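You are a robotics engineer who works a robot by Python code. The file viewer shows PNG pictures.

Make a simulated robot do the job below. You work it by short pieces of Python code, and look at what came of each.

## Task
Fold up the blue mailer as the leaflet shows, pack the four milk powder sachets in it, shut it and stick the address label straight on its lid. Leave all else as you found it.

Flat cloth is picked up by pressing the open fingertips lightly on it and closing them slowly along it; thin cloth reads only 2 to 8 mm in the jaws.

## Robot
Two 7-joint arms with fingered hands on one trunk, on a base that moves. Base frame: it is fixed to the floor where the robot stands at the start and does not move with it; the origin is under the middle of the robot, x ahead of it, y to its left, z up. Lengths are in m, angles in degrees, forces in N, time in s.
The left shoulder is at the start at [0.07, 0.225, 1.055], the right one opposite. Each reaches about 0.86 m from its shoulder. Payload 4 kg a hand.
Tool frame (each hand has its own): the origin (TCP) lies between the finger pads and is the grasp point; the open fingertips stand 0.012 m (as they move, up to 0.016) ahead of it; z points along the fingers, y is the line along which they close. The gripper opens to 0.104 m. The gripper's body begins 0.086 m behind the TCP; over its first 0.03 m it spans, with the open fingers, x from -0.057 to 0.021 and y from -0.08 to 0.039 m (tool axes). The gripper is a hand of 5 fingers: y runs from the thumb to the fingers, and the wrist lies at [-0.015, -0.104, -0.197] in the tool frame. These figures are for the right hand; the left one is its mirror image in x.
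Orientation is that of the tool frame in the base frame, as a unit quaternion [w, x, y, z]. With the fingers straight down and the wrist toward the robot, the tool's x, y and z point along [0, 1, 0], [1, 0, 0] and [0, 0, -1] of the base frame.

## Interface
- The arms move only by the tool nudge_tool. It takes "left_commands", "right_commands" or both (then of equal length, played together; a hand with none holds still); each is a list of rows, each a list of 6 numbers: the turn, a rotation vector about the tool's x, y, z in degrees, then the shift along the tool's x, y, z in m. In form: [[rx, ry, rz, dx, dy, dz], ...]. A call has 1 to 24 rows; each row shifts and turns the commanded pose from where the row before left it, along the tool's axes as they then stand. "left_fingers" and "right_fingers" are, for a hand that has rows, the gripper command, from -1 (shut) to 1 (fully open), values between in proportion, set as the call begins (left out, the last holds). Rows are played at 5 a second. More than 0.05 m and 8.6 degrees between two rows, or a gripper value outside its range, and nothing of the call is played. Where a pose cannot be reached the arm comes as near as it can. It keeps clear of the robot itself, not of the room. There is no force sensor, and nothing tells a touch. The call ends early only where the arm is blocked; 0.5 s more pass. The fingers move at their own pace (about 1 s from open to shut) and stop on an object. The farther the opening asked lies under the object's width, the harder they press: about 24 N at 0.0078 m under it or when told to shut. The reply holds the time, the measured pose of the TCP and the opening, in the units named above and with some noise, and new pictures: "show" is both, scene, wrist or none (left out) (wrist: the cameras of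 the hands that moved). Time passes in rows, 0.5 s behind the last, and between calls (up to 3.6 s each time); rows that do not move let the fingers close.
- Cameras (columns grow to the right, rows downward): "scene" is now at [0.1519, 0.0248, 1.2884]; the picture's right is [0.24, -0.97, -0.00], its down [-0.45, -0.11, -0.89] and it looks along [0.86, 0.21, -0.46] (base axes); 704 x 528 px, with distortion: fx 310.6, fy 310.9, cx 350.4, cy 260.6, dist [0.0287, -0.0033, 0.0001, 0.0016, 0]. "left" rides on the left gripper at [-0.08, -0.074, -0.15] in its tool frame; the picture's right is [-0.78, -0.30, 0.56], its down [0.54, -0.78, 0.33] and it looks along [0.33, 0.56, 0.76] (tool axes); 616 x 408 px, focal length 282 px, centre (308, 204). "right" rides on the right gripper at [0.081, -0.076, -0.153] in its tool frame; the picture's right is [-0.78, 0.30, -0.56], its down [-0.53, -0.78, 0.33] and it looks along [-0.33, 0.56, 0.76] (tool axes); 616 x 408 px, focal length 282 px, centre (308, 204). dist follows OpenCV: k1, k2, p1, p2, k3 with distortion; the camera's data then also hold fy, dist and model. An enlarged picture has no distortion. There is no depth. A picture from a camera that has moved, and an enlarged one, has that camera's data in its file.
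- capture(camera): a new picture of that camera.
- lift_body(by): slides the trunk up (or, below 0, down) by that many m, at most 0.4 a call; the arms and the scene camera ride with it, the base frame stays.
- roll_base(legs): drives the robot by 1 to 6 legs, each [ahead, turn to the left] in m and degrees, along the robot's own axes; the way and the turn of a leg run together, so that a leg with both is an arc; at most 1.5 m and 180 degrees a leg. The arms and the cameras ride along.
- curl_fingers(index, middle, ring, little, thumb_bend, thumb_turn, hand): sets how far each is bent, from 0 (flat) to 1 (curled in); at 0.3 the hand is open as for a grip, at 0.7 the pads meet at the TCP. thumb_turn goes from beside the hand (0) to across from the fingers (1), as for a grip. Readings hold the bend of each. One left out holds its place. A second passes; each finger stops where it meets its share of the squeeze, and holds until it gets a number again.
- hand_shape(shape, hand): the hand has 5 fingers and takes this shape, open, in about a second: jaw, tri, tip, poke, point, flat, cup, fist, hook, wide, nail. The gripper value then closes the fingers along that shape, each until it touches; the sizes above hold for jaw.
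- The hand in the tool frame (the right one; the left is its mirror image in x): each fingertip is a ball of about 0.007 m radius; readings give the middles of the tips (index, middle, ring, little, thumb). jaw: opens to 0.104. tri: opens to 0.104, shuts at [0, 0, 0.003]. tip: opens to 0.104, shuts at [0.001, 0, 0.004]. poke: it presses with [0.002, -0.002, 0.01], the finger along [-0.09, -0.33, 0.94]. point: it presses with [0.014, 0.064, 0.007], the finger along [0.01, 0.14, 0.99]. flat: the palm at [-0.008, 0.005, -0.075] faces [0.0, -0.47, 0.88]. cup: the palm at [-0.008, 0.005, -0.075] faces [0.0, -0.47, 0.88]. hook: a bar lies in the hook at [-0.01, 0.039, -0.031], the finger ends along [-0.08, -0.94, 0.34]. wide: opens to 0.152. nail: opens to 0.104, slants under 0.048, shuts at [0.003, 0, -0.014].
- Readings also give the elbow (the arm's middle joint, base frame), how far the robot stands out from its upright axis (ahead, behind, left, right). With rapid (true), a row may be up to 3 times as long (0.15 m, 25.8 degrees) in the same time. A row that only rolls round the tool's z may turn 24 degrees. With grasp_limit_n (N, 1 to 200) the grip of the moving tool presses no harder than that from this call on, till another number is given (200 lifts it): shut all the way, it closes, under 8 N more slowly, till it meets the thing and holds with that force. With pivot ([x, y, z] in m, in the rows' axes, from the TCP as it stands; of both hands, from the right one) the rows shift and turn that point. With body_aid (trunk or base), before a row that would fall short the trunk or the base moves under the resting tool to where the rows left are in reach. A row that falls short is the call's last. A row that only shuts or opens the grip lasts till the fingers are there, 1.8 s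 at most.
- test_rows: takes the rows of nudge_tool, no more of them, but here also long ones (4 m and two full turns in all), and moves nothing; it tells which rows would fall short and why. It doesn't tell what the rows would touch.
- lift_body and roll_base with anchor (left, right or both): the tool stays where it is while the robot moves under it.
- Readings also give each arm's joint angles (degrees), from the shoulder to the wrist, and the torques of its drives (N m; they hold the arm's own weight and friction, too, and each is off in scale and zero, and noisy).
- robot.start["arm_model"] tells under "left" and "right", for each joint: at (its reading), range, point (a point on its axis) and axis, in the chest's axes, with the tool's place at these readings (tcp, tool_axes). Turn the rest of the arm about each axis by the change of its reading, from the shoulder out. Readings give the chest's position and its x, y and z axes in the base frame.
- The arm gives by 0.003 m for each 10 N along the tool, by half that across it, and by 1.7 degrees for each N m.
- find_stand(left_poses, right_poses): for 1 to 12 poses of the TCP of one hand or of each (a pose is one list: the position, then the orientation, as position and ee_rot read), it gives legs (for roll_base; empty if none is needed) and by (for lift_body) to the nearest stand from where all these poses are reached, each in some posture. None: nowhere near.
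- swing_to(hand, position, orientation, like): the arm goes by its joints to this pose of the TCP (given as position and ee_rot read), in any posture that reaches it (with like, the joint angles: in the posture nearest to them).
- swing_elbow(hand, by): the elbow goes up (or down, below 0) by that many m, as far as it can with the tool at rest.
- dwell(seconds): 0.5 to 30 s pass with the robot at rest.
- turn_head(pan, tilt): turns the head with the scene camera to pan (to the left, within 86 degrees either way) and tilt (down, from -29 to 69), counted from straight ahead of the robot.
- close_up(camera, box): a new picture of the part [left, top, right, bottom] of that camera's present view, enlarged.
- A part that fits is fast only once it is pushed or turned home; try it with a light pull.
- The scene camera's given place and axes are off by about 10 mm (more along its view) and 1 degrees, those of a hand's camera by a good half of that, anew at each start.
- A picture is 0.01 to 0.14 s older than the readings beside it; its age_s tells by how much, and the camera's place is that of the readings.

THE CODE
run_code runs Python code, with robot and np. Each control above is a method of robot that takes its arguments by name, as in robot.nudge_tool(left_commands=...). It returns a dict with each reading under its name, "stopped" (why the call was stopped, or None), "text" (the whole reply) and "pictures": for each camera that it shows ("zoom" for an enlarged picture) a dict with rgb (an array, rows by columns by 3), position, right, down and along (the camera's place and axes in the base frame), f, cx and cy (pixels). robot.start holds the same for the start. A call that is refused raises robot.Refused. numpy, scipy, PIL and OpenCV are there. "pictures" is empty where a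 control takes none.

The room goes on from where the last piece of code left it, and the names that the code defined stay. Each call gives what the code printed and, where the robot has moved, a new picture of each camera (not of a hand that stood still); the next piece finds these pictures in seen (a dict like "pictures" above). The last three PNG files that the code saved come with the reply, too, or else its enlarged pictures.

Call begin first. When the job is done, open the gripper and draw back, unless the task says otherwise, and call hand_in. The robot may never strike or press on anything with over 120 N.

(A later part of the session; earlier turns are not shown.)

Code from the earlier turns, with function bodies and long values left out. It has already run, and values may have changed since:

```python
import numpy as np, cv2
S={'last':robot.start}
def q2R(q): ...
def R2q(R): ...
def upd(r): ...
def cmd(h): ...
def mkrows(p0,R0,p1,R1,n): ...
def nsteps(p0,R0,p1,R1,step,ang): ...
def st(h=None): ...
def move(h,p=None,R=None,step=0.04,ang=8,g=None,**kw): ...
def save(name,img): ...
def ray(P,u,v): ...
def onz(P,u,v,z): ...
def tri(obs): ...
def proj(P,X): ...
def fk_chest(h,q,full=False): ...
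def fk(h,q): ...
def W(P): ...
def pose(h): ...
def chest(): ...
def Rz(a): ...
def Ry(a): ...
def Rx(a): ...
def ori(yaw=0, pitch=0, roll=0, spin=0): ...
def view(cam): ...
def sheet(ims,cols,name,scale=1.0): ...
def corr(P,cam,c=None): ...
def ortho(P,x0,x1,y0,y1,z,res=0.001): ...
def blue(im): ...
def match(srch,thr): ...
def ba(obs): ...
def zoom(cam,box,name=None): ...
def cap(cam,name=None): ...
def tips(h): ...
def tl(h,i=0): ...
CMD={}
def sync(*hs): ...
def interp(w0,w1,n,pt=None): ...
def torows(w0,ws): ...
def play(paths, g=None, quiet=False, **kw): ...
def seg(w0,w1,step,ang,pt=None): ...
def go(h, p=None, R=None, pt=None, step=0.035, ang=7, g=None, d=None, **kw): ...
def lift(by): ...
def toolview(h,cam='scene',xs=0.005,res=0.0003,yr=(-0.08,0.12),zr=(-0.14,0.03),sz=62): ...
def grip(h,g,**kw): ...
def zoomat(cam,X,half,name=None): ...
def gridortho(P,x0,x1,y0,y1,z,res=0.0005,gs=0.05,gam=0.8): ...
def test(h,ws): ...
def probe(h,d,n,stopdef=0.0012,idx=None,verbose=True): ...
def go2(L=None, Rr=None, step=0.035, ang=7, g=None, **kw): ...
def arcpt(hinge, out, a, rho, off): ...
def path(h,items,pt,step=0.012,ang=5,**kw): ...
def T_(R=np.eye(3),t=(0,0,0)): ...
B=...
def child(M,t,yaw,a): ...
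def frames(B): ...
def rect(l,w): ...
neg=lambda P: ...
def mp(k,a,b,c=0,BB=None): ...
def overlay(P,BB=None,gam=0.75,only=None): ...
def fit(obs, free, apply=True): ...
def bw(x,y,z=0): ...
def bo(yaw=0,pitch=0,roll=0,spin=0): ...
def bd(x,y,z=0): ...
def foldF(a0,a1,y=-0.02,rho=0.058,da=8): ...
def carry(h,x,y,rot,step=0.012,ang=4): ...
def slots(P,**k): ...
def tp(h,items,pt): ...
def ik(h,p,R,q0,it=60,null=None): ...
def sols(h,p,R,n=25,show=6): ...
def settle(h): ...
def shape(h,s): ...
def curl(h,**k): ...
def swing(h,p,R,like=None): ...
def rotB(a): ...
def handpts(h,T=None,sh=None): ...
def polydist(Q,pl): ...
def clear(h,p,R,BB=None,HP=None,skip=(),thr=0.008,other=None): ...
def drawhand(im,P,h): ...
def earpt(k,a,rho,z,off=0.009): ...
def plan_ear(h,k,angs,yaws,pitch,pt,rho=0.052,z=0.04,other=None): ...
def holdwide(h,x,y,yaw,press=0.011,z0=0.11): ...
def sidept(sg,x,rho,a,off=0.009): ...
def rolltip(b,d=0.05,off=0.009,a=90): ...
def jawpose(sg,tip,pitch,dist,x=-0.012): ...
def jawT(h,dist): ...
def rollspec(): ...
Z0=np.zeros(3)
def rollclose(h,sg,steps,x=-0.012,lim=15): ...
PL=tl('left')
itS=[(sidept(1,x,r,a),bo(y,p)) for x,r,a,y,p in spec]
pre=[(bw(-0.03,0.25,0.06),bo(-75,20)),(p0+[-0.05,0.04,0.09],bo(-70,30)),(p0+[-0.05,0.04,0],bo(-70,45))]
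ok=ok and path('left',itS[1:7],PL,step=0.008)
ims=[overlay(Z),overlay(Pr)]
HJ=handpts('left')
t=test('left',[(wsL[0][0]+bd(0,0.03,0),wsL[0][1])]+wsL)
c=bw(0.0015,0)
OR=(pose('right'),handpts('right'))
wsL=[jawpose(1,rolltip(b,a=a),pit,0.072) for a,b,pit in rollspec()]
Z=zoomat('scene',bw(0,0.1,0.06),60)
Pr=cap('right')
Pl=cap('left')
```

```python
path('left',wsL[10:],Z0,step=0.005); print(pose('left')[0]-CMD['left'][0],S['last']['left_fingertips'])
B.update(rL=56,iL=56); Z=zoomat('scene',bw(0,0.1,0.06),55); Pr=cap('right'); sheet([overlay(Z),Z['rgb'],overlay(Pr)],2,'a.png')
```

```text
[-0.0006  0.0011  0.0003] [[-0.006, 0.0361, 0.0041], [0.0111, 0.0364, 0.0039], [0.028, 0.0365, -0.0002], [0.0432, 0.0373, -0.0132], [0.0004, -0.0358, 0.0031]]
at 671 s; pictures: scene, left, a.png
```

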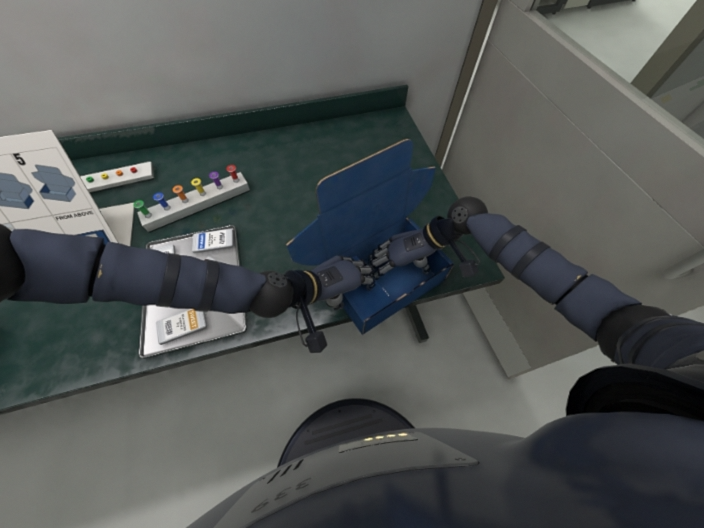

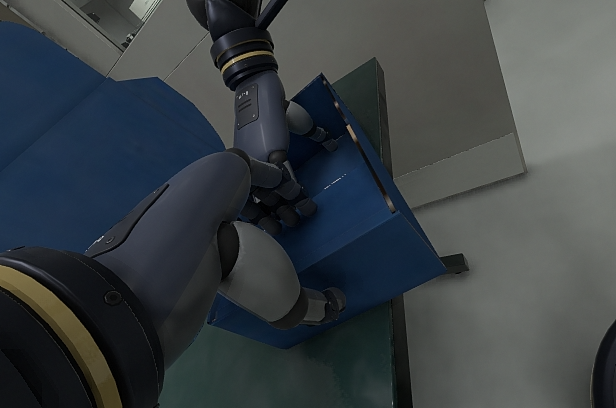

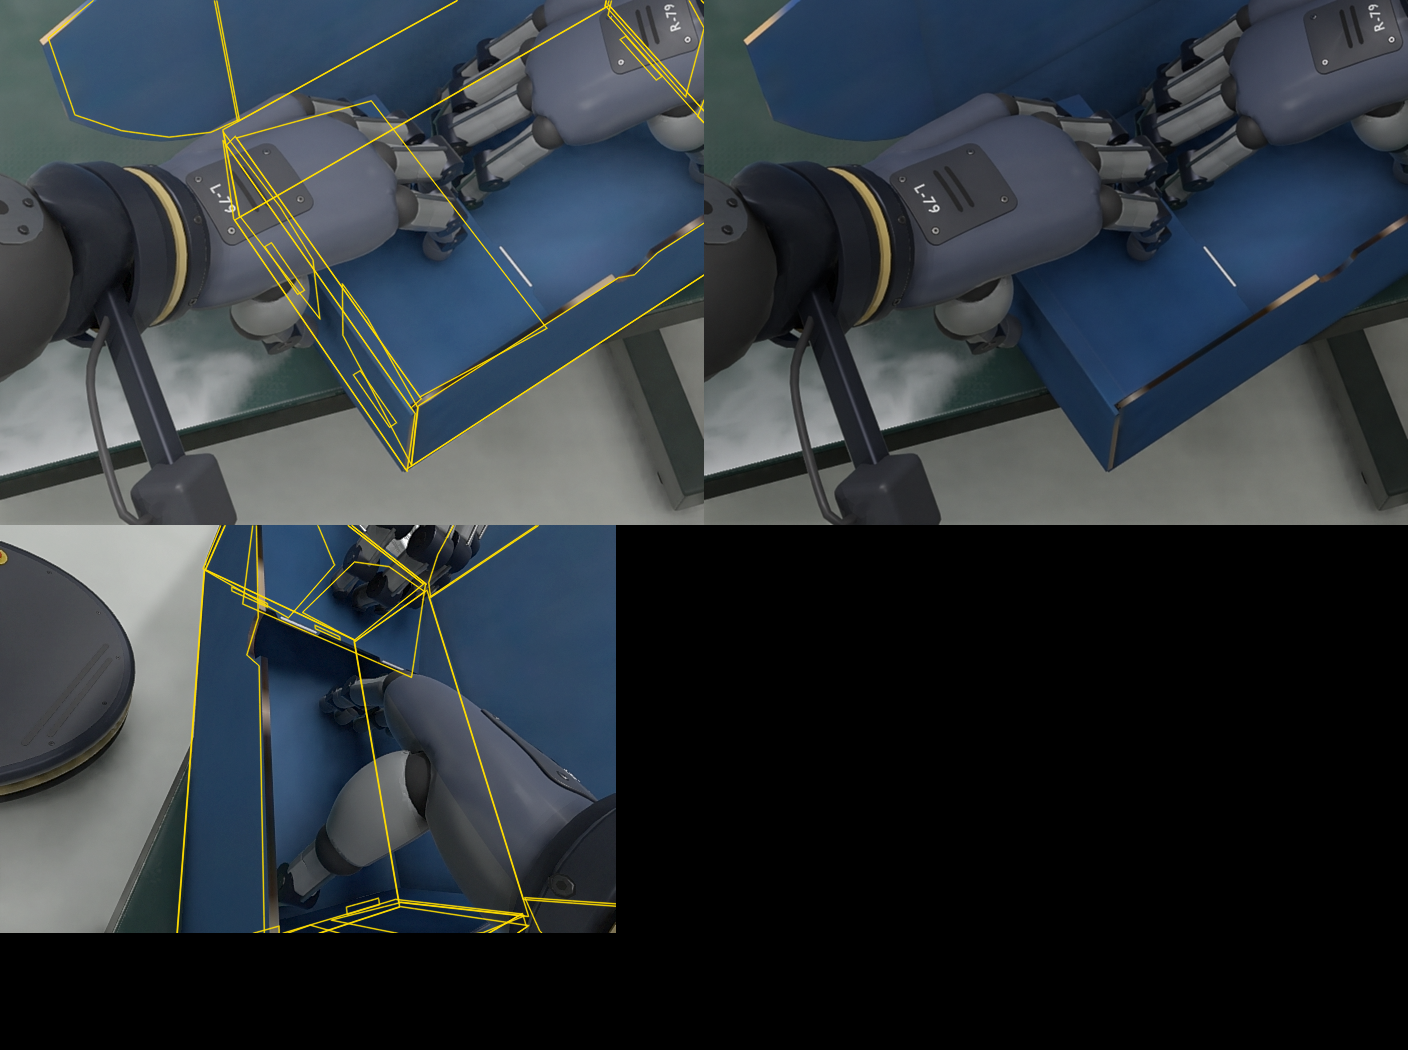

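```python
rollclose('left',1,[(122,12,0.05),(132,9,0.052),(141,7,0.055),(150,5,0.058),(158,3,0.061),(165,2,0.064),(171,1,0.066)],lim=20)
Pr0=zoomat('right',bw(0,0.11,0.01),60)
go('left',bw(-0.012,0.1165,0.020),bo(-90),step=0.004,quiet=True)
grip('left',-1,grasp_limit_n=40,quiet=True); upd(robot.dwell(seconds=1)); print(S['last']['left_width'],(tips('left')-bw(0,0))@Rz(B['rot']))
B.update(rL=90,iL=90); Z=zoomat('scene',bw(0,0.1,0.04),50); Pr=zoomat('right',bw(0,0.11,0.01),60); sheet([overlay(Pr0,only=[]),overlay(Pr,only=[]),Z['rgb']],2,'a.png')
```

```text
122 dist 0.0646 want [0.0686 0.0655] mid [0.0006 0.0696 0.066 ] thumb [-0.0108  0.135   0.053 ] w 0.0511
132 dist 0.0617 want [0.0709 0.0558] mid [-0.0014  0.0701  0.0565] thumb [-0.0128  0.1319  0.0467] w 0.0462
141 dist 0.0585 want [0.0737 0.0464] mid [-0.0016  0.0729  0.0473] thumb [-0.0118  0.1323  0.0404] w 0.0442
150 dist 0.0536 want [0.0784 0.0373] mid [-0.0015  0.0811  0.0365] thumb [-0.0128  0.1318  0.0339] w 0.0373
158 dist 0.0480 want [0.0839 0.0295] mid [-0.0004  0.088   0.0298] thumb [-0.0121  0.1304  0.0301] w 0.0316
165 dist 0.0420 want [0.0898 0.0228] mid [-0.0027  0.0909  0.0239] thumb [-0.0138  0.1302  0.0229] w 0.0267
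171 dist 0.0360 want [0.0958 0.0182] mid [-0.0013  0.0921  0.0198] thumb [-0.0119  0.1299  0.0204] w 0.0254
0.0205 [[-0.0165  0.0997  0.0187]
 [-0.0004  0.0984  0.0188]
 [ 0.0167  0.0993  0.0216]
 [ 0.0317  0.1003  0.0338]
 [-0.0122  0.1299  0.0196]]
at 686 s; pictures: scene, left, a.png
```

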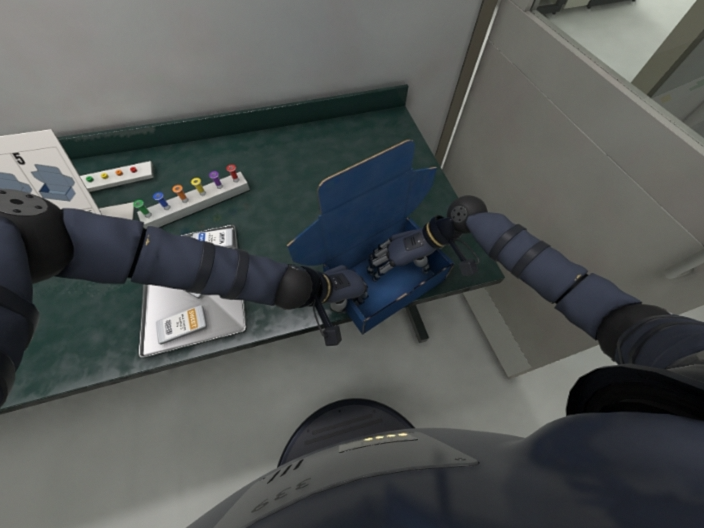

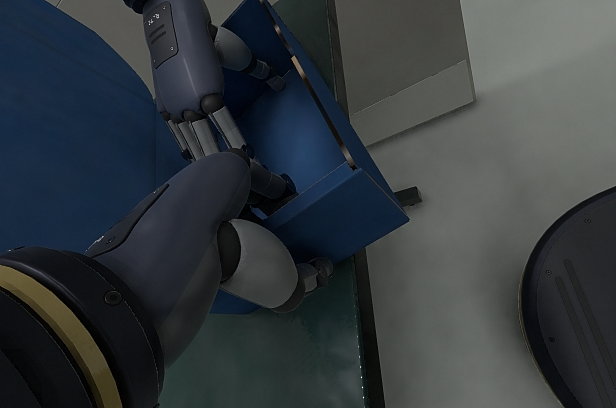

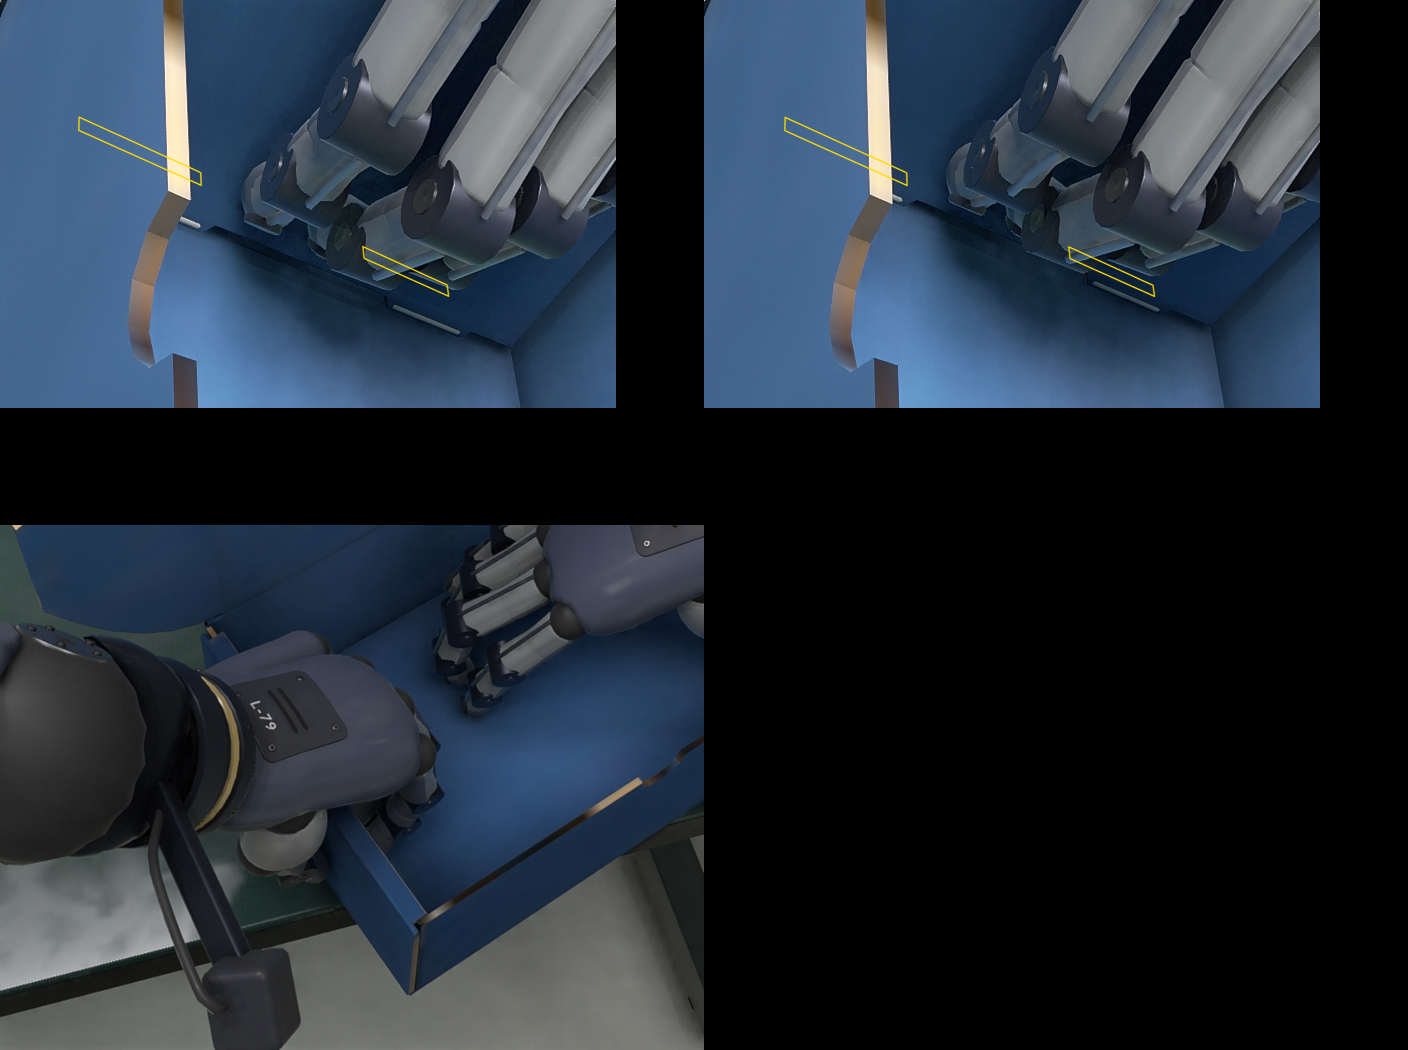

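```python
grip('left',-0.5,quiet=True); print(S['last']['left_width'])
go('left',d=bd(0,0.0,-0.005),step=0.004,quiet=True)
grip('left',-1,grasp_limit_n=50,quiet=True); upd(robot.dwell(seconds=1)); print(S['last']['left_width'],(tips('left')-bw(0,0))@Rz(B['rot']))
Pr=zoomat('right',bw(0,0.11,0.01),60); save('a.png',overlay(Pr,only=[]))
```

```text
0.0263
0.0175 [[-0.0157  0.107   0.0105]
 [-0.0018  0.1062  0.0112]
 [ 0.016   0.1063  0.0151]
 [ 0.0323  0.1041  0.0259]
 [-0.0111  0.1306  0.0129]]
at 690 s; pictures: scene, left, a.png
```

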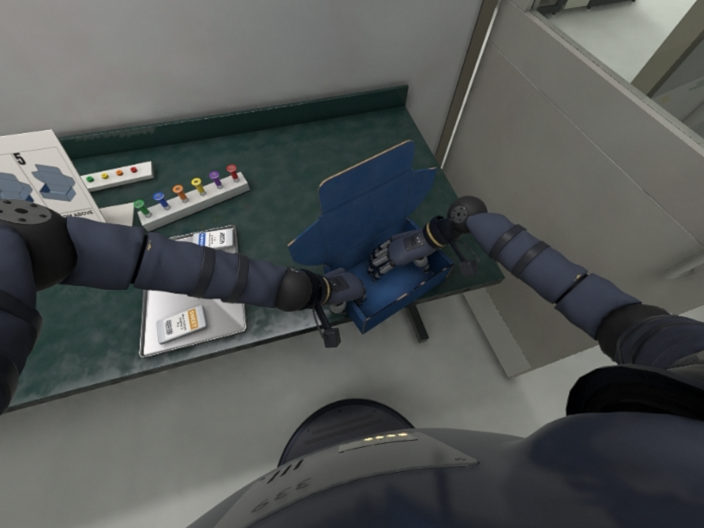

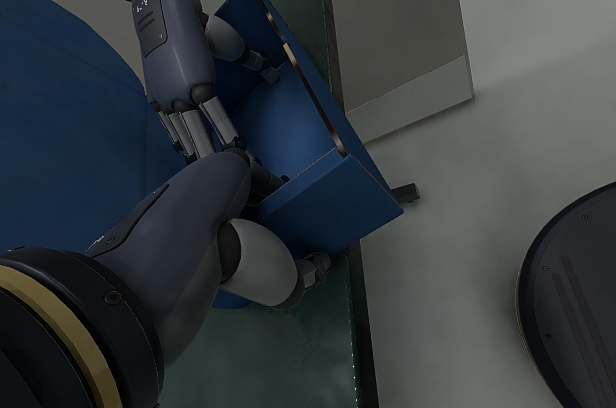

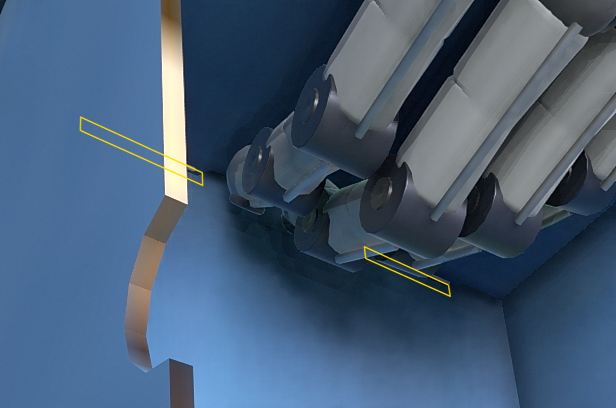

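```python
grip('left',-0.55,quiet=True,grasp_limit_n=24); grip('left',-0.2,quiet=True); go('left',d=[0,0,0.12],step=0.02); robot.dwell(seconds=1)
Pr=zoomat('right',bw(0,0.11,0.03),85)
go('right',d=[0,0,0.02],quiet=True); go('right',d=[0,0,0.10]); Pr2=zoomat('right',bw(0,0.11,0.02),60); Pl=zoomat('left',bw(0,-0.11,0.02),60)
go('left',d=bd(0,0.12,0.02)); go('right',d=bd(0,-0.18,0.02))
Z=zoomat('scene',bw(0,0.0,0.04),70); sheet([overlay(Pr,only=[]),Pr2['rgb'],Pl['rgb'],Z['rgb']],2,'a.png')
```

```text
at 699 s; pictures: scene, right, left, a.png
```

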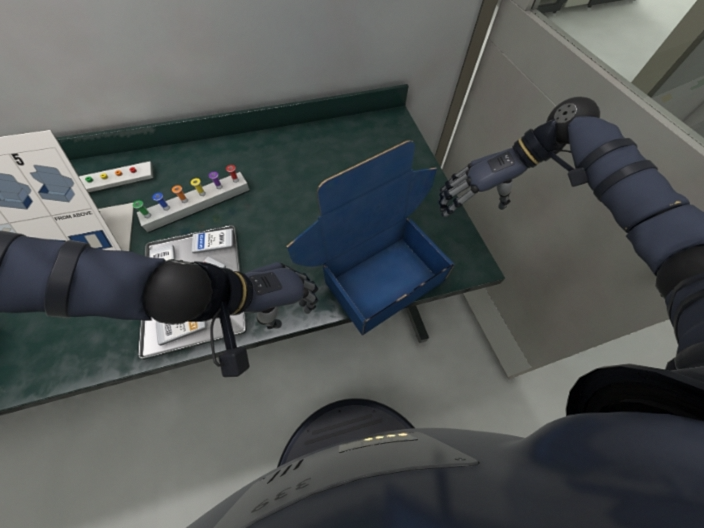

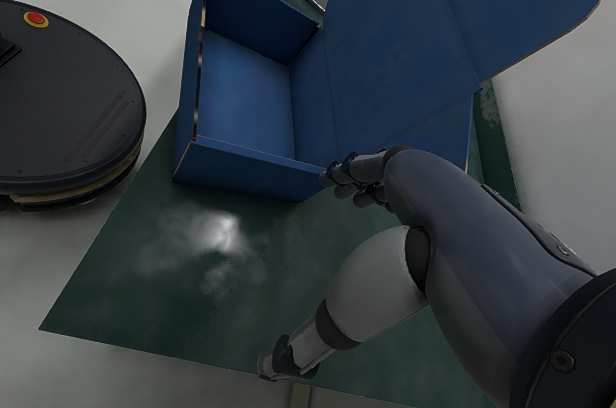

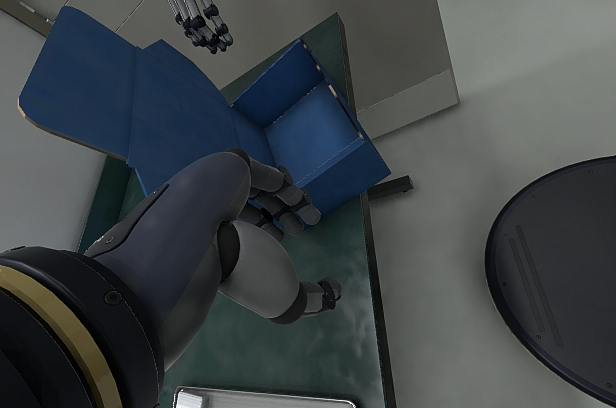

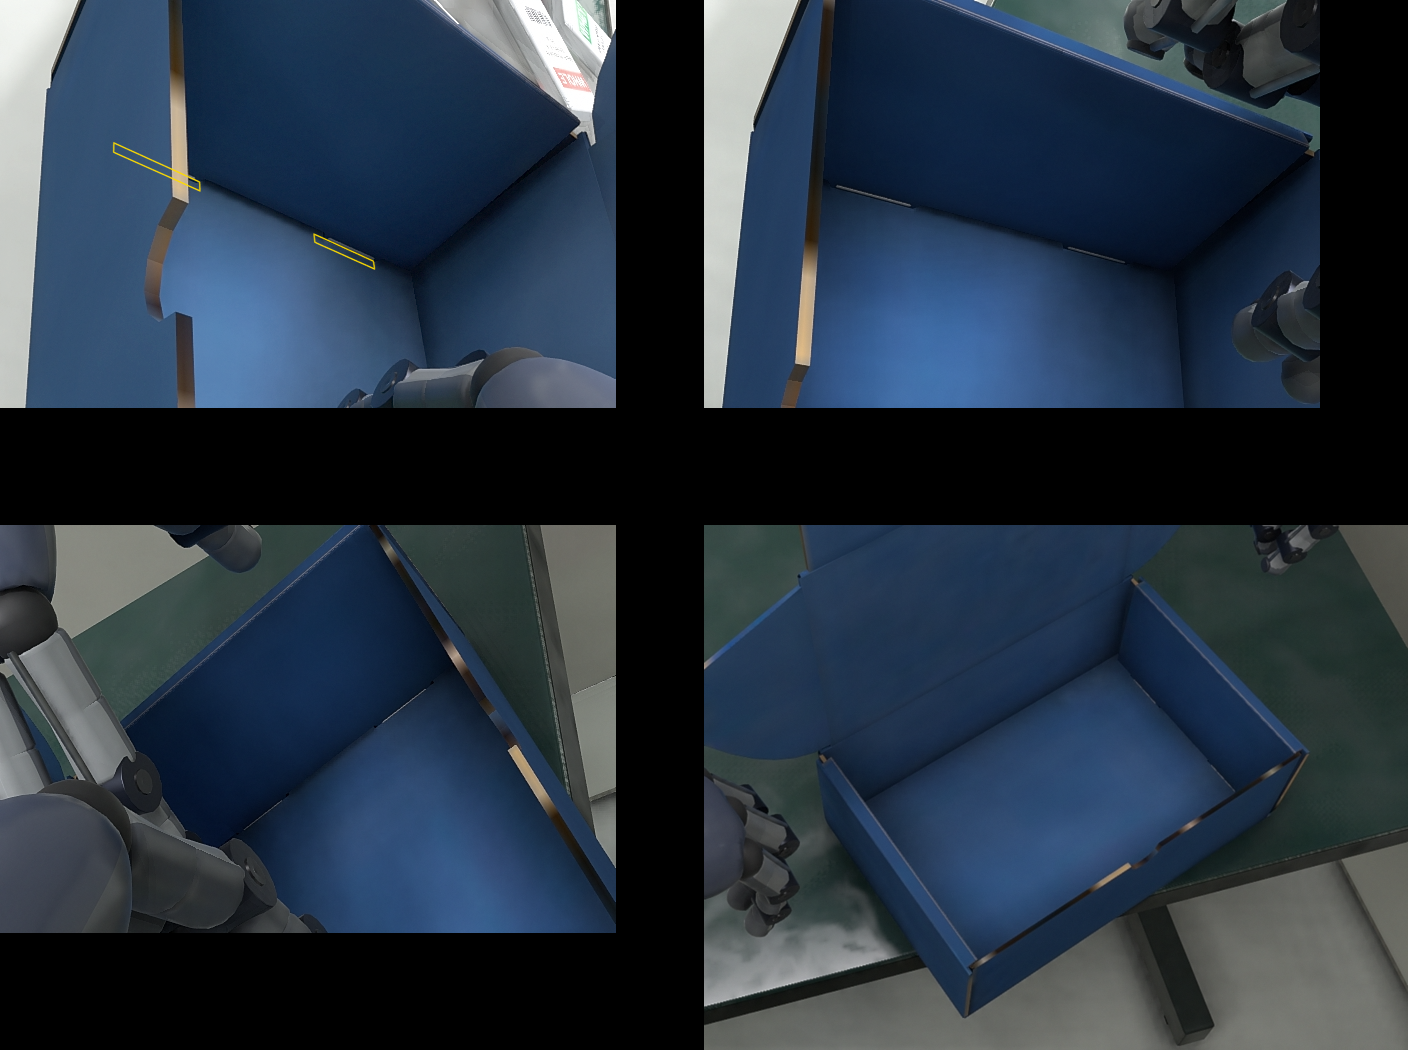

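```python
shape('right','jaw'); grip('right',-0.2); go('left',[0.56,-0.06,1.0],ori(-20,5))
gp=bw(-0.012,-0.1165,0.05); R=bo(90)
go('right',gp+[0,0,0.09],R); go('right',gp,R,step=0.02); grip('right',-1,grasp_limit_n=24); print(S['last']['right_width']); go('right',d=[0,0,0.002])
carry('right',0.635,-0.445,-9); go('right',d=[0,0,-0.002]); grip('right',-0.2,quiet=True); go('right',d=[0,0,0.10],step=0.02); go('right',d=[-0.05,-0.15,0.02])
upd(robot.turn_head(pan=8,tilt=55))
Z=zoomat('scene',bw(0,0,0.08),75); Zt=zoomat('scene',[0.67,-0.09,0.79],75)
sheet([overlay(Z),Z['rgb']],2,'a.png'); save('b.png',gridortho(Zt,0.49,0.85,-0.25,0.06,0.797,0.0004))
```

```text
0.0023
at 720 s; pictures: scene, right, left, a.png, b.png
```

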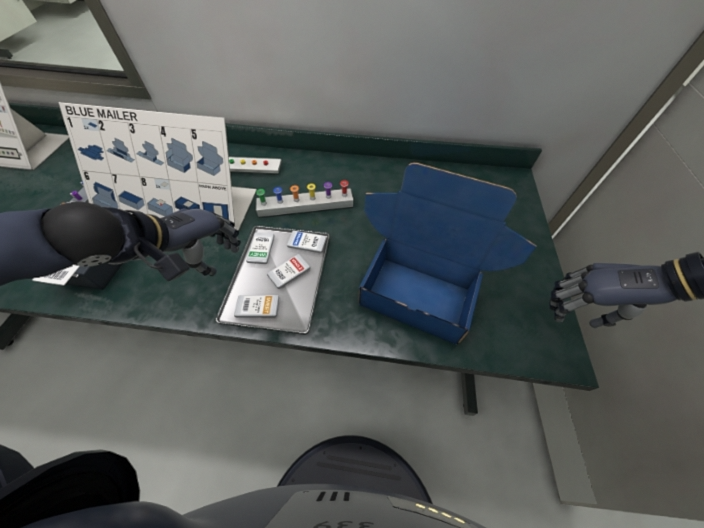

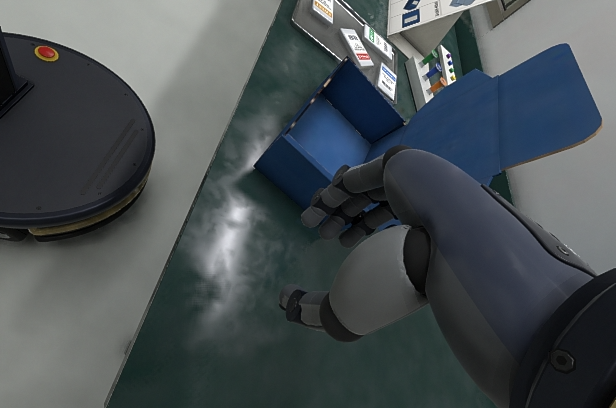

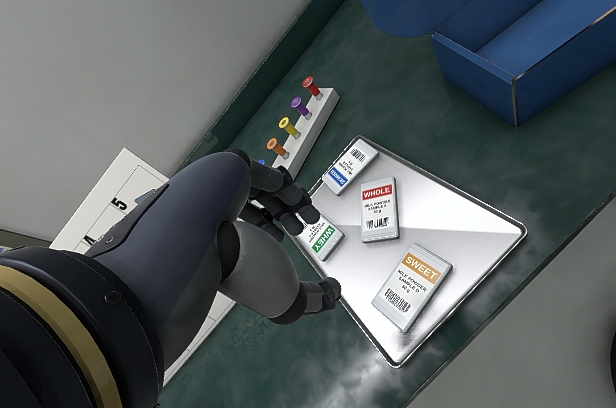

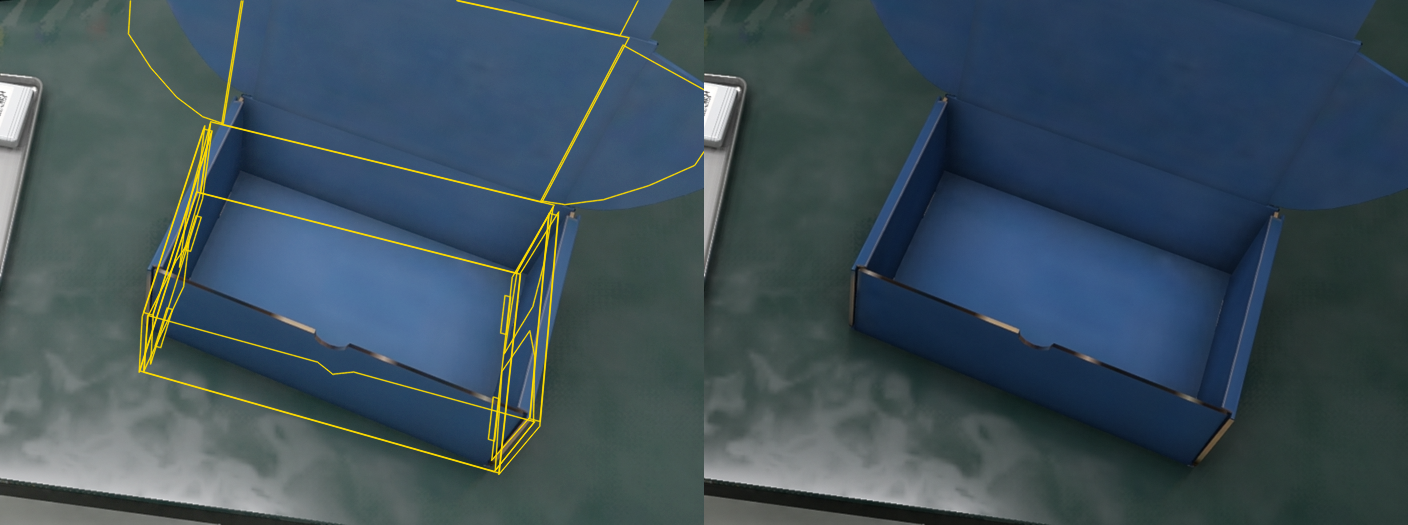

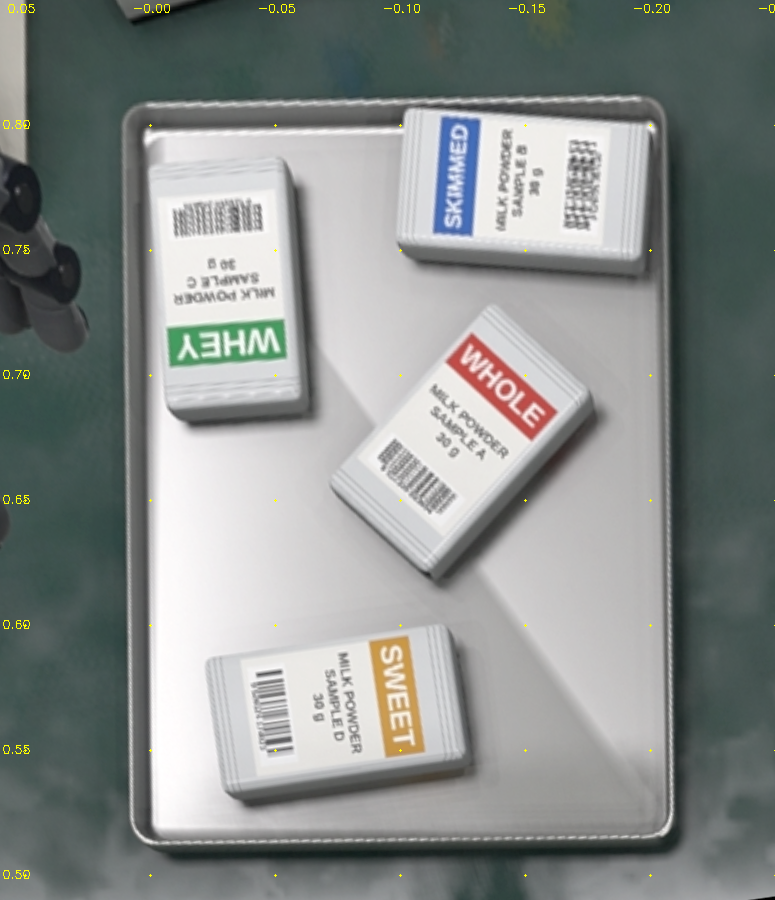

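```python
B.update(rot=-15,x=0.65,y=-0.455)
fit([(Z,'base',0.076,0.1115,241,171),(Z,'base',0.076,-0.1115,527,273),(Z,'F',0.081,-0.011,315,331),(Z,'F',0.081,0.011,349,346),(Z,'F',0.081,0.118,526,413),(Z,'F',0.081,-0.118,157,269)],['x','y','rot','F'])
fit([(Z,'K',0.081,0.118,240,97),(Z,'K',0.081,-0.118,573,212)],['K'])
go('left',[0.68,0.0,0.90],ori(-10,5))
Pl=cap('left'); Zl=zoomat('left',[0.73,-0.11,0.79],110); save('a.png',Zl['rgb'])
Zt=zoomat('scene',[0.72,-0.11,0.79],45); save('b.png',Zt['rgb'])
save('c.png',np.hstack([gridortho(Zl,0.6,0.85,-0.25,0.03,0.797,0.0005),gridortho(Zt,0.6,0.85,-0.25,0.03,0.797,0.0005)]))
```

```text
{'x': 0.6514, 'y': -0.4532, 'rot': -16.4823, 'F': 90.9385} res mm [-1.8 -1.8  0.1  0.9  1.   0.5  1.2 -0.5 -0.4  0.9 -0.  -0.3]
{'K': 88.7556} res mm [1.9 0.2 2.4 1.3]
at 722 s; pictures: scene, left, a.png, b.png, c.png
```

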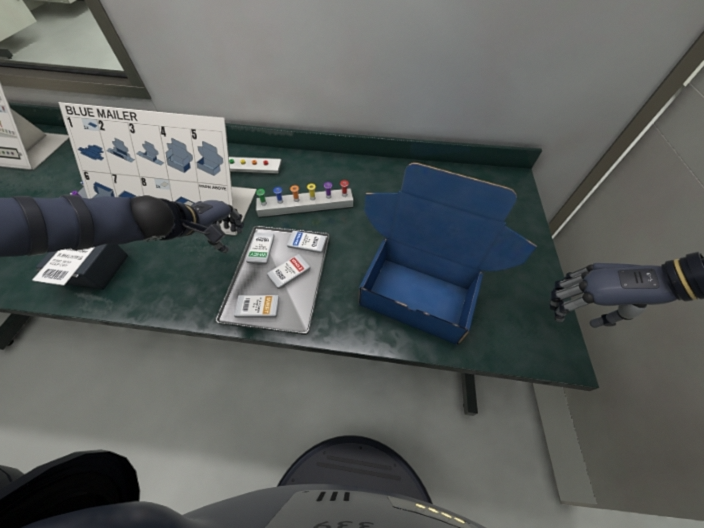

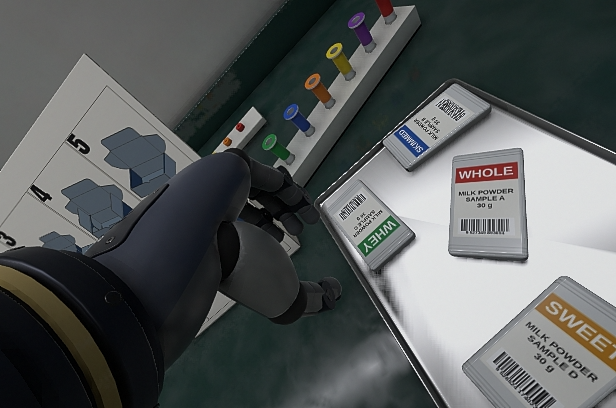

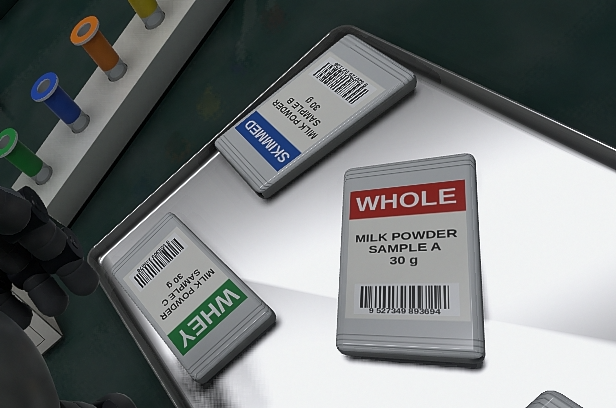

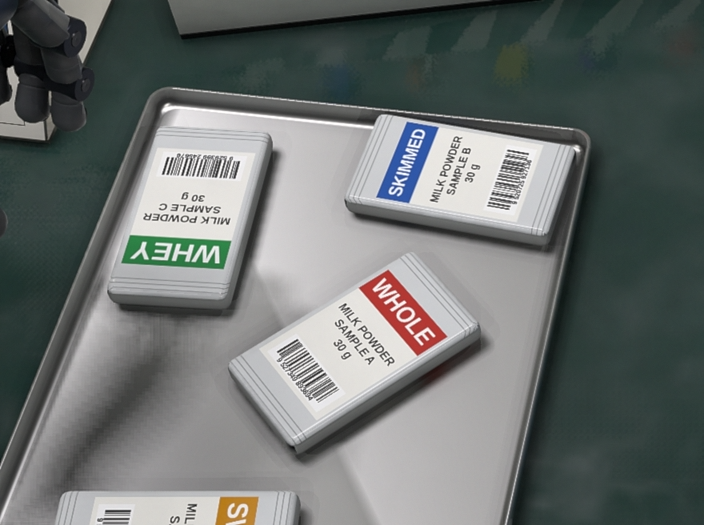

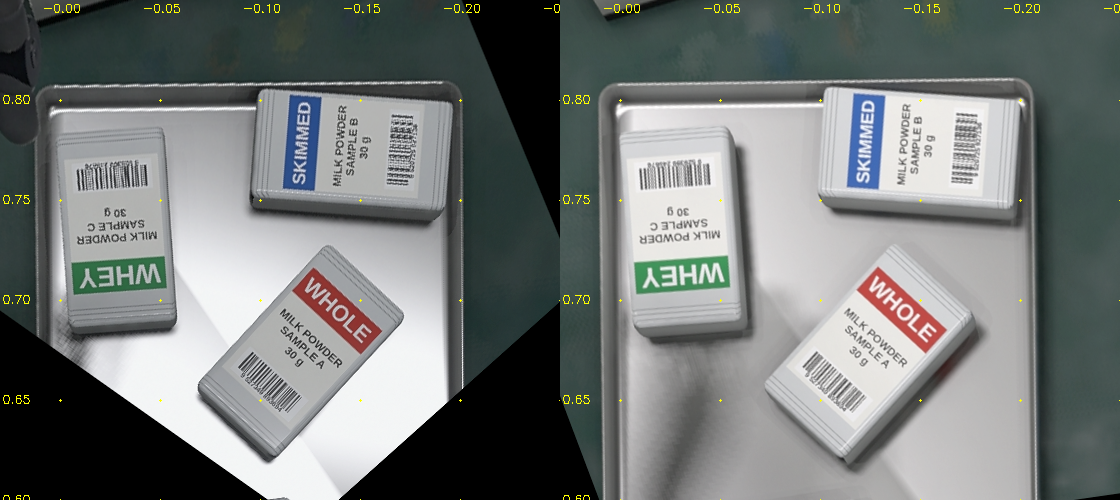

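```python
B['lid']=-1.5
go('left',[0.60,-0.06,0.92],ori(0,0)); upd(robot.roll_base(legs=[[0.05,0]])); sync(); print(chest()[0])
def gfor(w): return float(np.clip(w/0.052-1,-1,1))
for nm,p,y in [('sweet',[0.570,-0.074],7.7),('whole',[0.674,-0.123],49),('whole',[0.674,-0.123],-131),('whey',[0.737,-0.029],4)]:
    print(nm,y,test('left',[(np.array(p+[0.90]),ori(y)),(np.array(p+[0.795]),ori(y))])[:110].split('\n')[0])
for y in (-0.036,0.036):
    p=bw(0.012,y,0.016); print(test('left',[(p+[0,0,0.11],bo(-90)),(p,bo(-90))])[:110].split('\n')[0],clear('left',p,bo(-90),HP=handpts('left',jawT('left',0.08)),skip=['base','table'],thr=0.012))
grip('left',gfor(0.068)); go('left',[0.570,-0.074,0.83],ori(7.7)); print(tips('left'))
Pl=cap('left'); save('a.png',gridortho(Pl,0.49,0.66,-0.17,0.03,0.798,0.0004))
```

```text
[ 0.1755 -0.3644  1.2942]
sweet 7.7 every row is in reach
whole 49 every row is in reach
whole -131 every row is in reach
whey 4 every row is in reach
every row is in reach ['eKR-m1 10', 'iR-m1 10', 'lid-wrist 7', 'tuck-wrist 10', 'table-m3 7']
every row is in reach ['lid-palm 10', 'wL-wrist 7', 'table-m3 7']
[[ 0.6114 -0.075   0.8275]
 [ 0.6096 -0.0581  0.826 ]
 [ 0.6087 -0.0419  0.8306]
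 [ 0.6059 -0.027   0.8417]
 [ 0.5284 -0.0798  0.8269]]
at 727 s; pictures: scene, right, left, a.png
```

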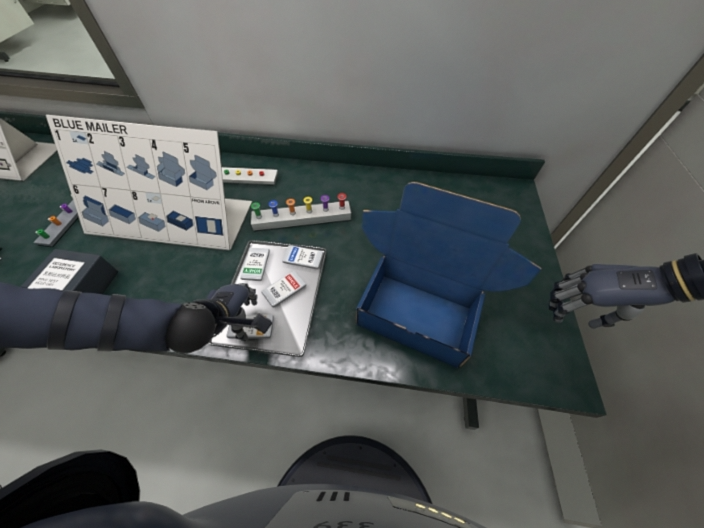

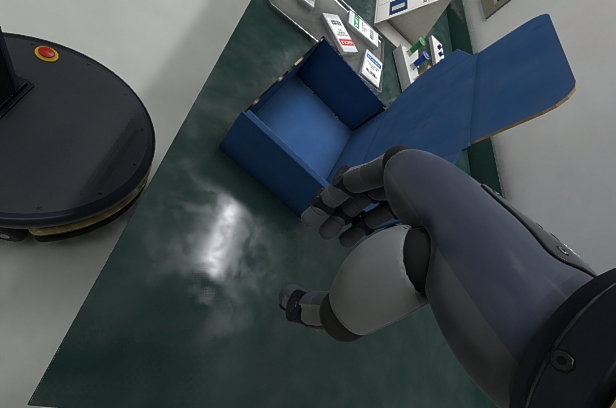

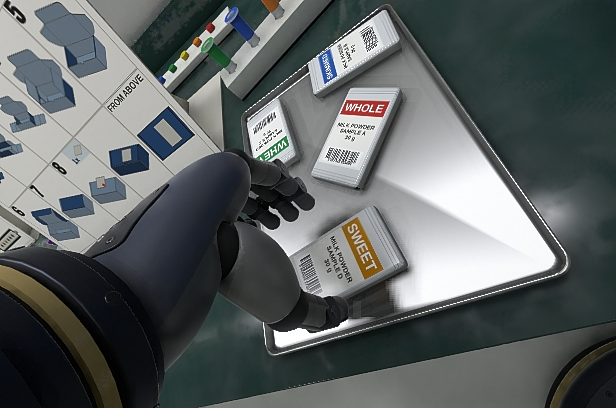

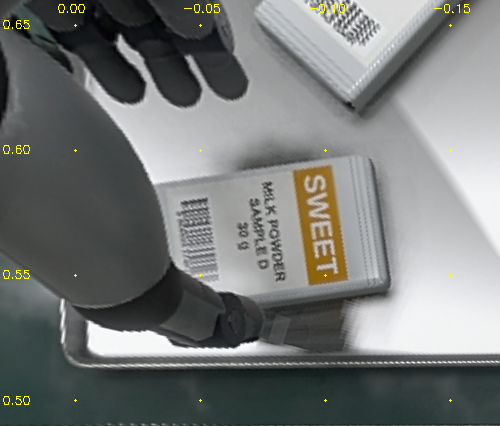

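```python
def pick(p,yaw,z=0.7965,lim=10):
    go('left',[p[0],p[1],z],ori(yaw),step=0.01); grip('left',-1,grasp_limit_n=lim); print('w',S['last']['left_width'],S['last']['left_fingertips'])
    go('left',d=[0,0,0.03],step=0.008); go('left',[p[0],p[1],0.91],step=0.025); print('w',S['last']['left_width'])
pick([0.5705,-0.074],7.7)
```

```text
w 0.0517 [[-0.0053, 0.0334, 0.0038], [0.0103, 0.0322, 0.0042], [0.0279, 0.0306, -0.0004], [0.043, 0.03, -0.0114], [-0.0013, -0.0339, 0.0033]]
w 0.0495
at 731 s; pictures: scene, left
```

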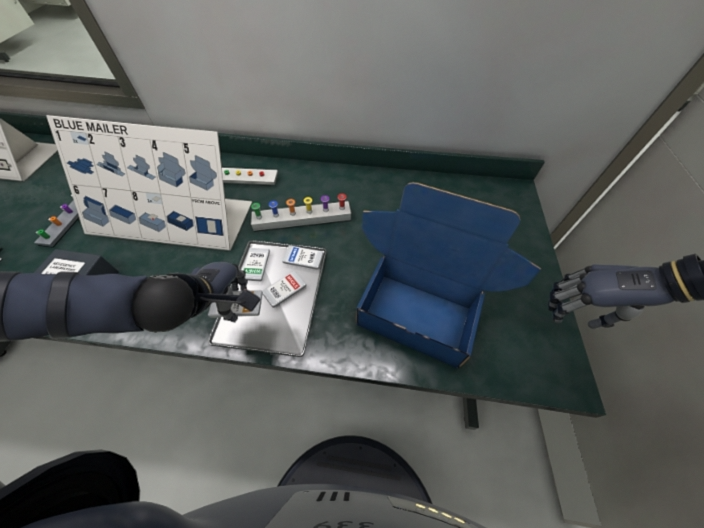

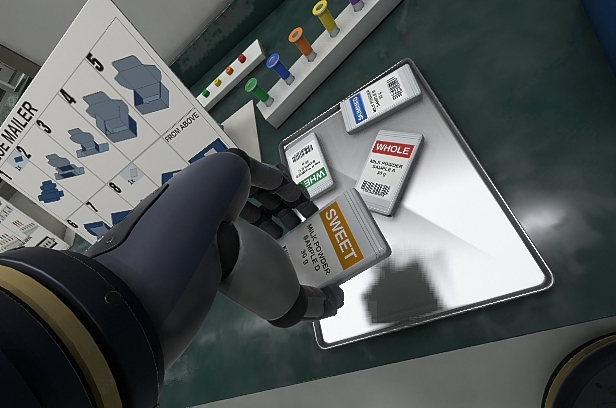

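```python
def place(x,y,z,yaw=-84,w=0.066):
    R=bo(yaw); HP=handpts('left')
    ws=[(np.array([0.57,-0.17,0.915]),ori(min(-50,yaw+B['rot']+30)) if yaw<-30 else R),(bw(-0.03,0.12,0.13),R),(bw(x,y,0.125),R),(bw(x,y,z+0.02),R),(bw(x,y,z),R)]
    bad=[c for w0,w1 in zip([CMD['left']]+ws[:-1],ws) for p,R_ in interp(w0,w1,4) for c in clear('left',p,R_,HP=HP,skip=['base','table'],thr=0.004) if not c.startswith('table')]
    t=test('left',ws); print(bad,t[:100].split('\n')[0])
    if bad or not t.startswith('every'): return False
    path('left',ws[:4],Z0,step=0.028,ang=7); go('left',ws[4][0],step=0.006,quiet=True); print('w',S['last']['left_width'],pose('left')[0]-CMD['left'][0])
    grip('left',gfor(w)); go('left',d=[0,0,0.03],step=0.012); go('left',bw(x-0.015,y,0.13),step=0.025); Pl=cap('left'); save('a.png',Pl['rgb'])
    go('left',bw(-0.04,0.16,0.13)); return True
place(0.010,-0.042,0.0155)
```

```text
[] every row is in reach
w 0.0495 [-0.0011 -0.0012 -0.0002]
at 745 s; pictures: scene, left, a.png
```

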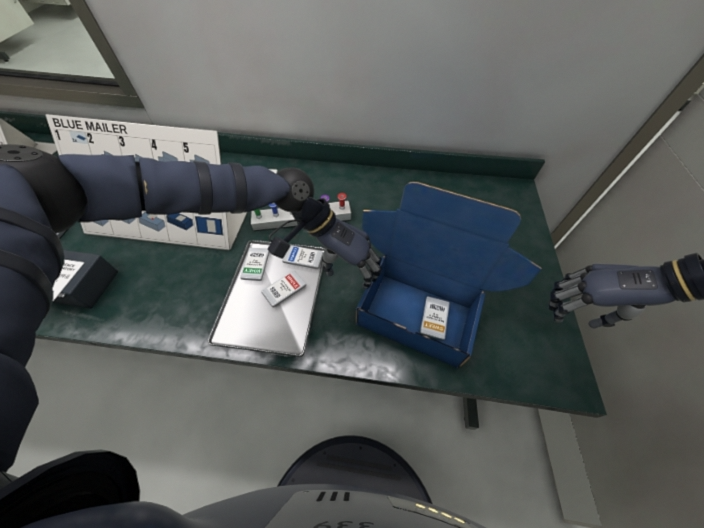

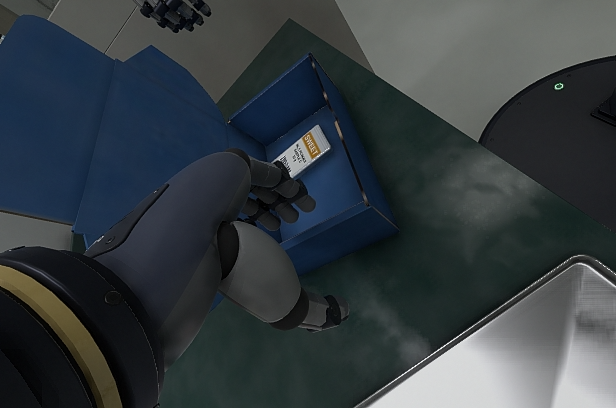

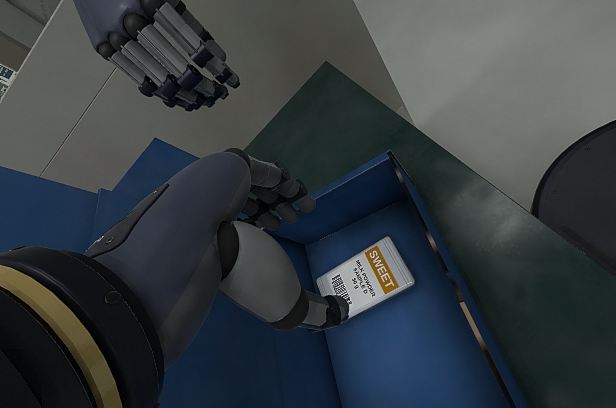

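```python
grip('left',gfor(0.072)); go('left',[0.674,-0.123,0.91],ori(-131)); go('left',[0.674,-0.123,0.83]); st('left')
Pl=cap('left'); save('b.png',gridortho(Pl,0.58,0.78,-0.22,-0.02,0.798,0.0004))
pick([0.674,-0.123],-131)
if 0.045<S['last']['left_width']<0.06:
    go('left',[0.60,-0.15,0.915],ori(-100)); place(0.010,0.042,0.0155)
```

```text
left p [ 0.6731 -0.1238  0.8304] x [ 0.76 -0.66  0.  ] y [-0.66 -0.76  0.  ] z [-0. -0. -1.] w 0.0724 q [67.3, 36.2, -99.9, 58.1, 122.5, -76.0, -120.4]
w 0.0537 [[-0.0058, 0.0289, 0.0044], [0.0109, 0.0334, 0.005], [0.0273, 0.0314, 0.0], [0.0416, 0.0276, -0.0115], [-0.0003, -0.0387, 0.0032]]
w 0.0478
[] every row is in reach
w 0.0486 [-0.0006  0.0001 -0.0002]
at 765 s; pictures: scene, b.png, a.png
```

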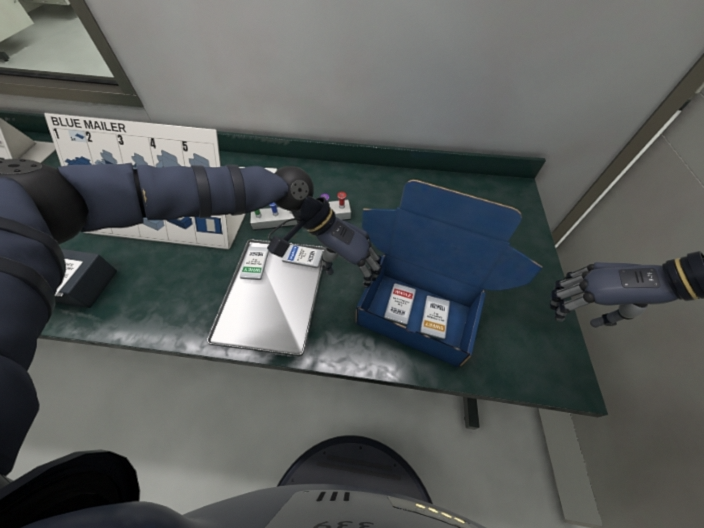

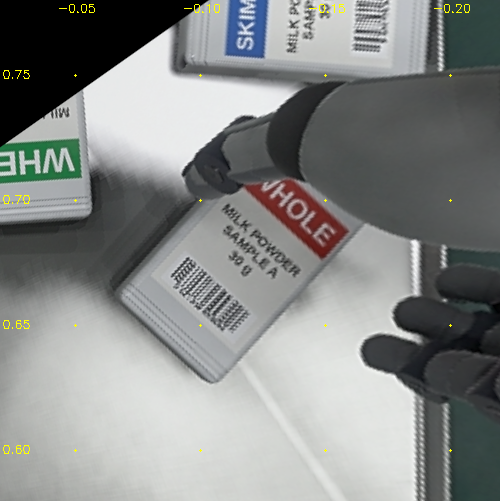

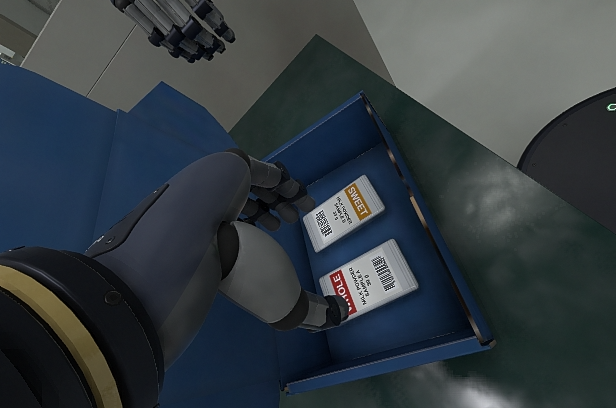

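```python
import inspect
st()
print(B)
```

```text
left p [ 0.6571 -0.2885  0.9106] x [ 0.98 -0.18  0.  ] y [-0.18 -0.98 -0.  ] z [ 0.  0. -1.] w 0.067 q [75.0, 36.9, -100.2, 89.4, 112.1, -48.3, -63.0]
right p [ 0.6069 -0.7065  0.9501] x [-0.99  0.15 -0.  ] y [0.15 0.99 0.  ] z [ 0.  0. -1.] w 0.0414 q [11.7, 57.6, -10.3, 98.8, 93.3, -83.2, -67.8]
{'x': np.float64(0.6513593531238238), 'y': np.float64(-0.4531954806679475), 'rot': np.float64(-16.482339311194313), 'z': 0.782, 'tx': 0, 'ty': 0, 'F': np.float64(90.93850307101563), 'K': np.float64(88.75561870614938), 'eFL': 97, 'eFR': 92, 'eKL': 92, 'eKR': 93, 'sL': 90, 'sR': 90, 'rL': 90, 'rR': 90, 'iL': 90, 'iR': 90, 'lid': -1.5, 'wL': 0, 'wR': 0, 'tuck': 0}
at 765 s; pictures: none, as the robot has not moved
```

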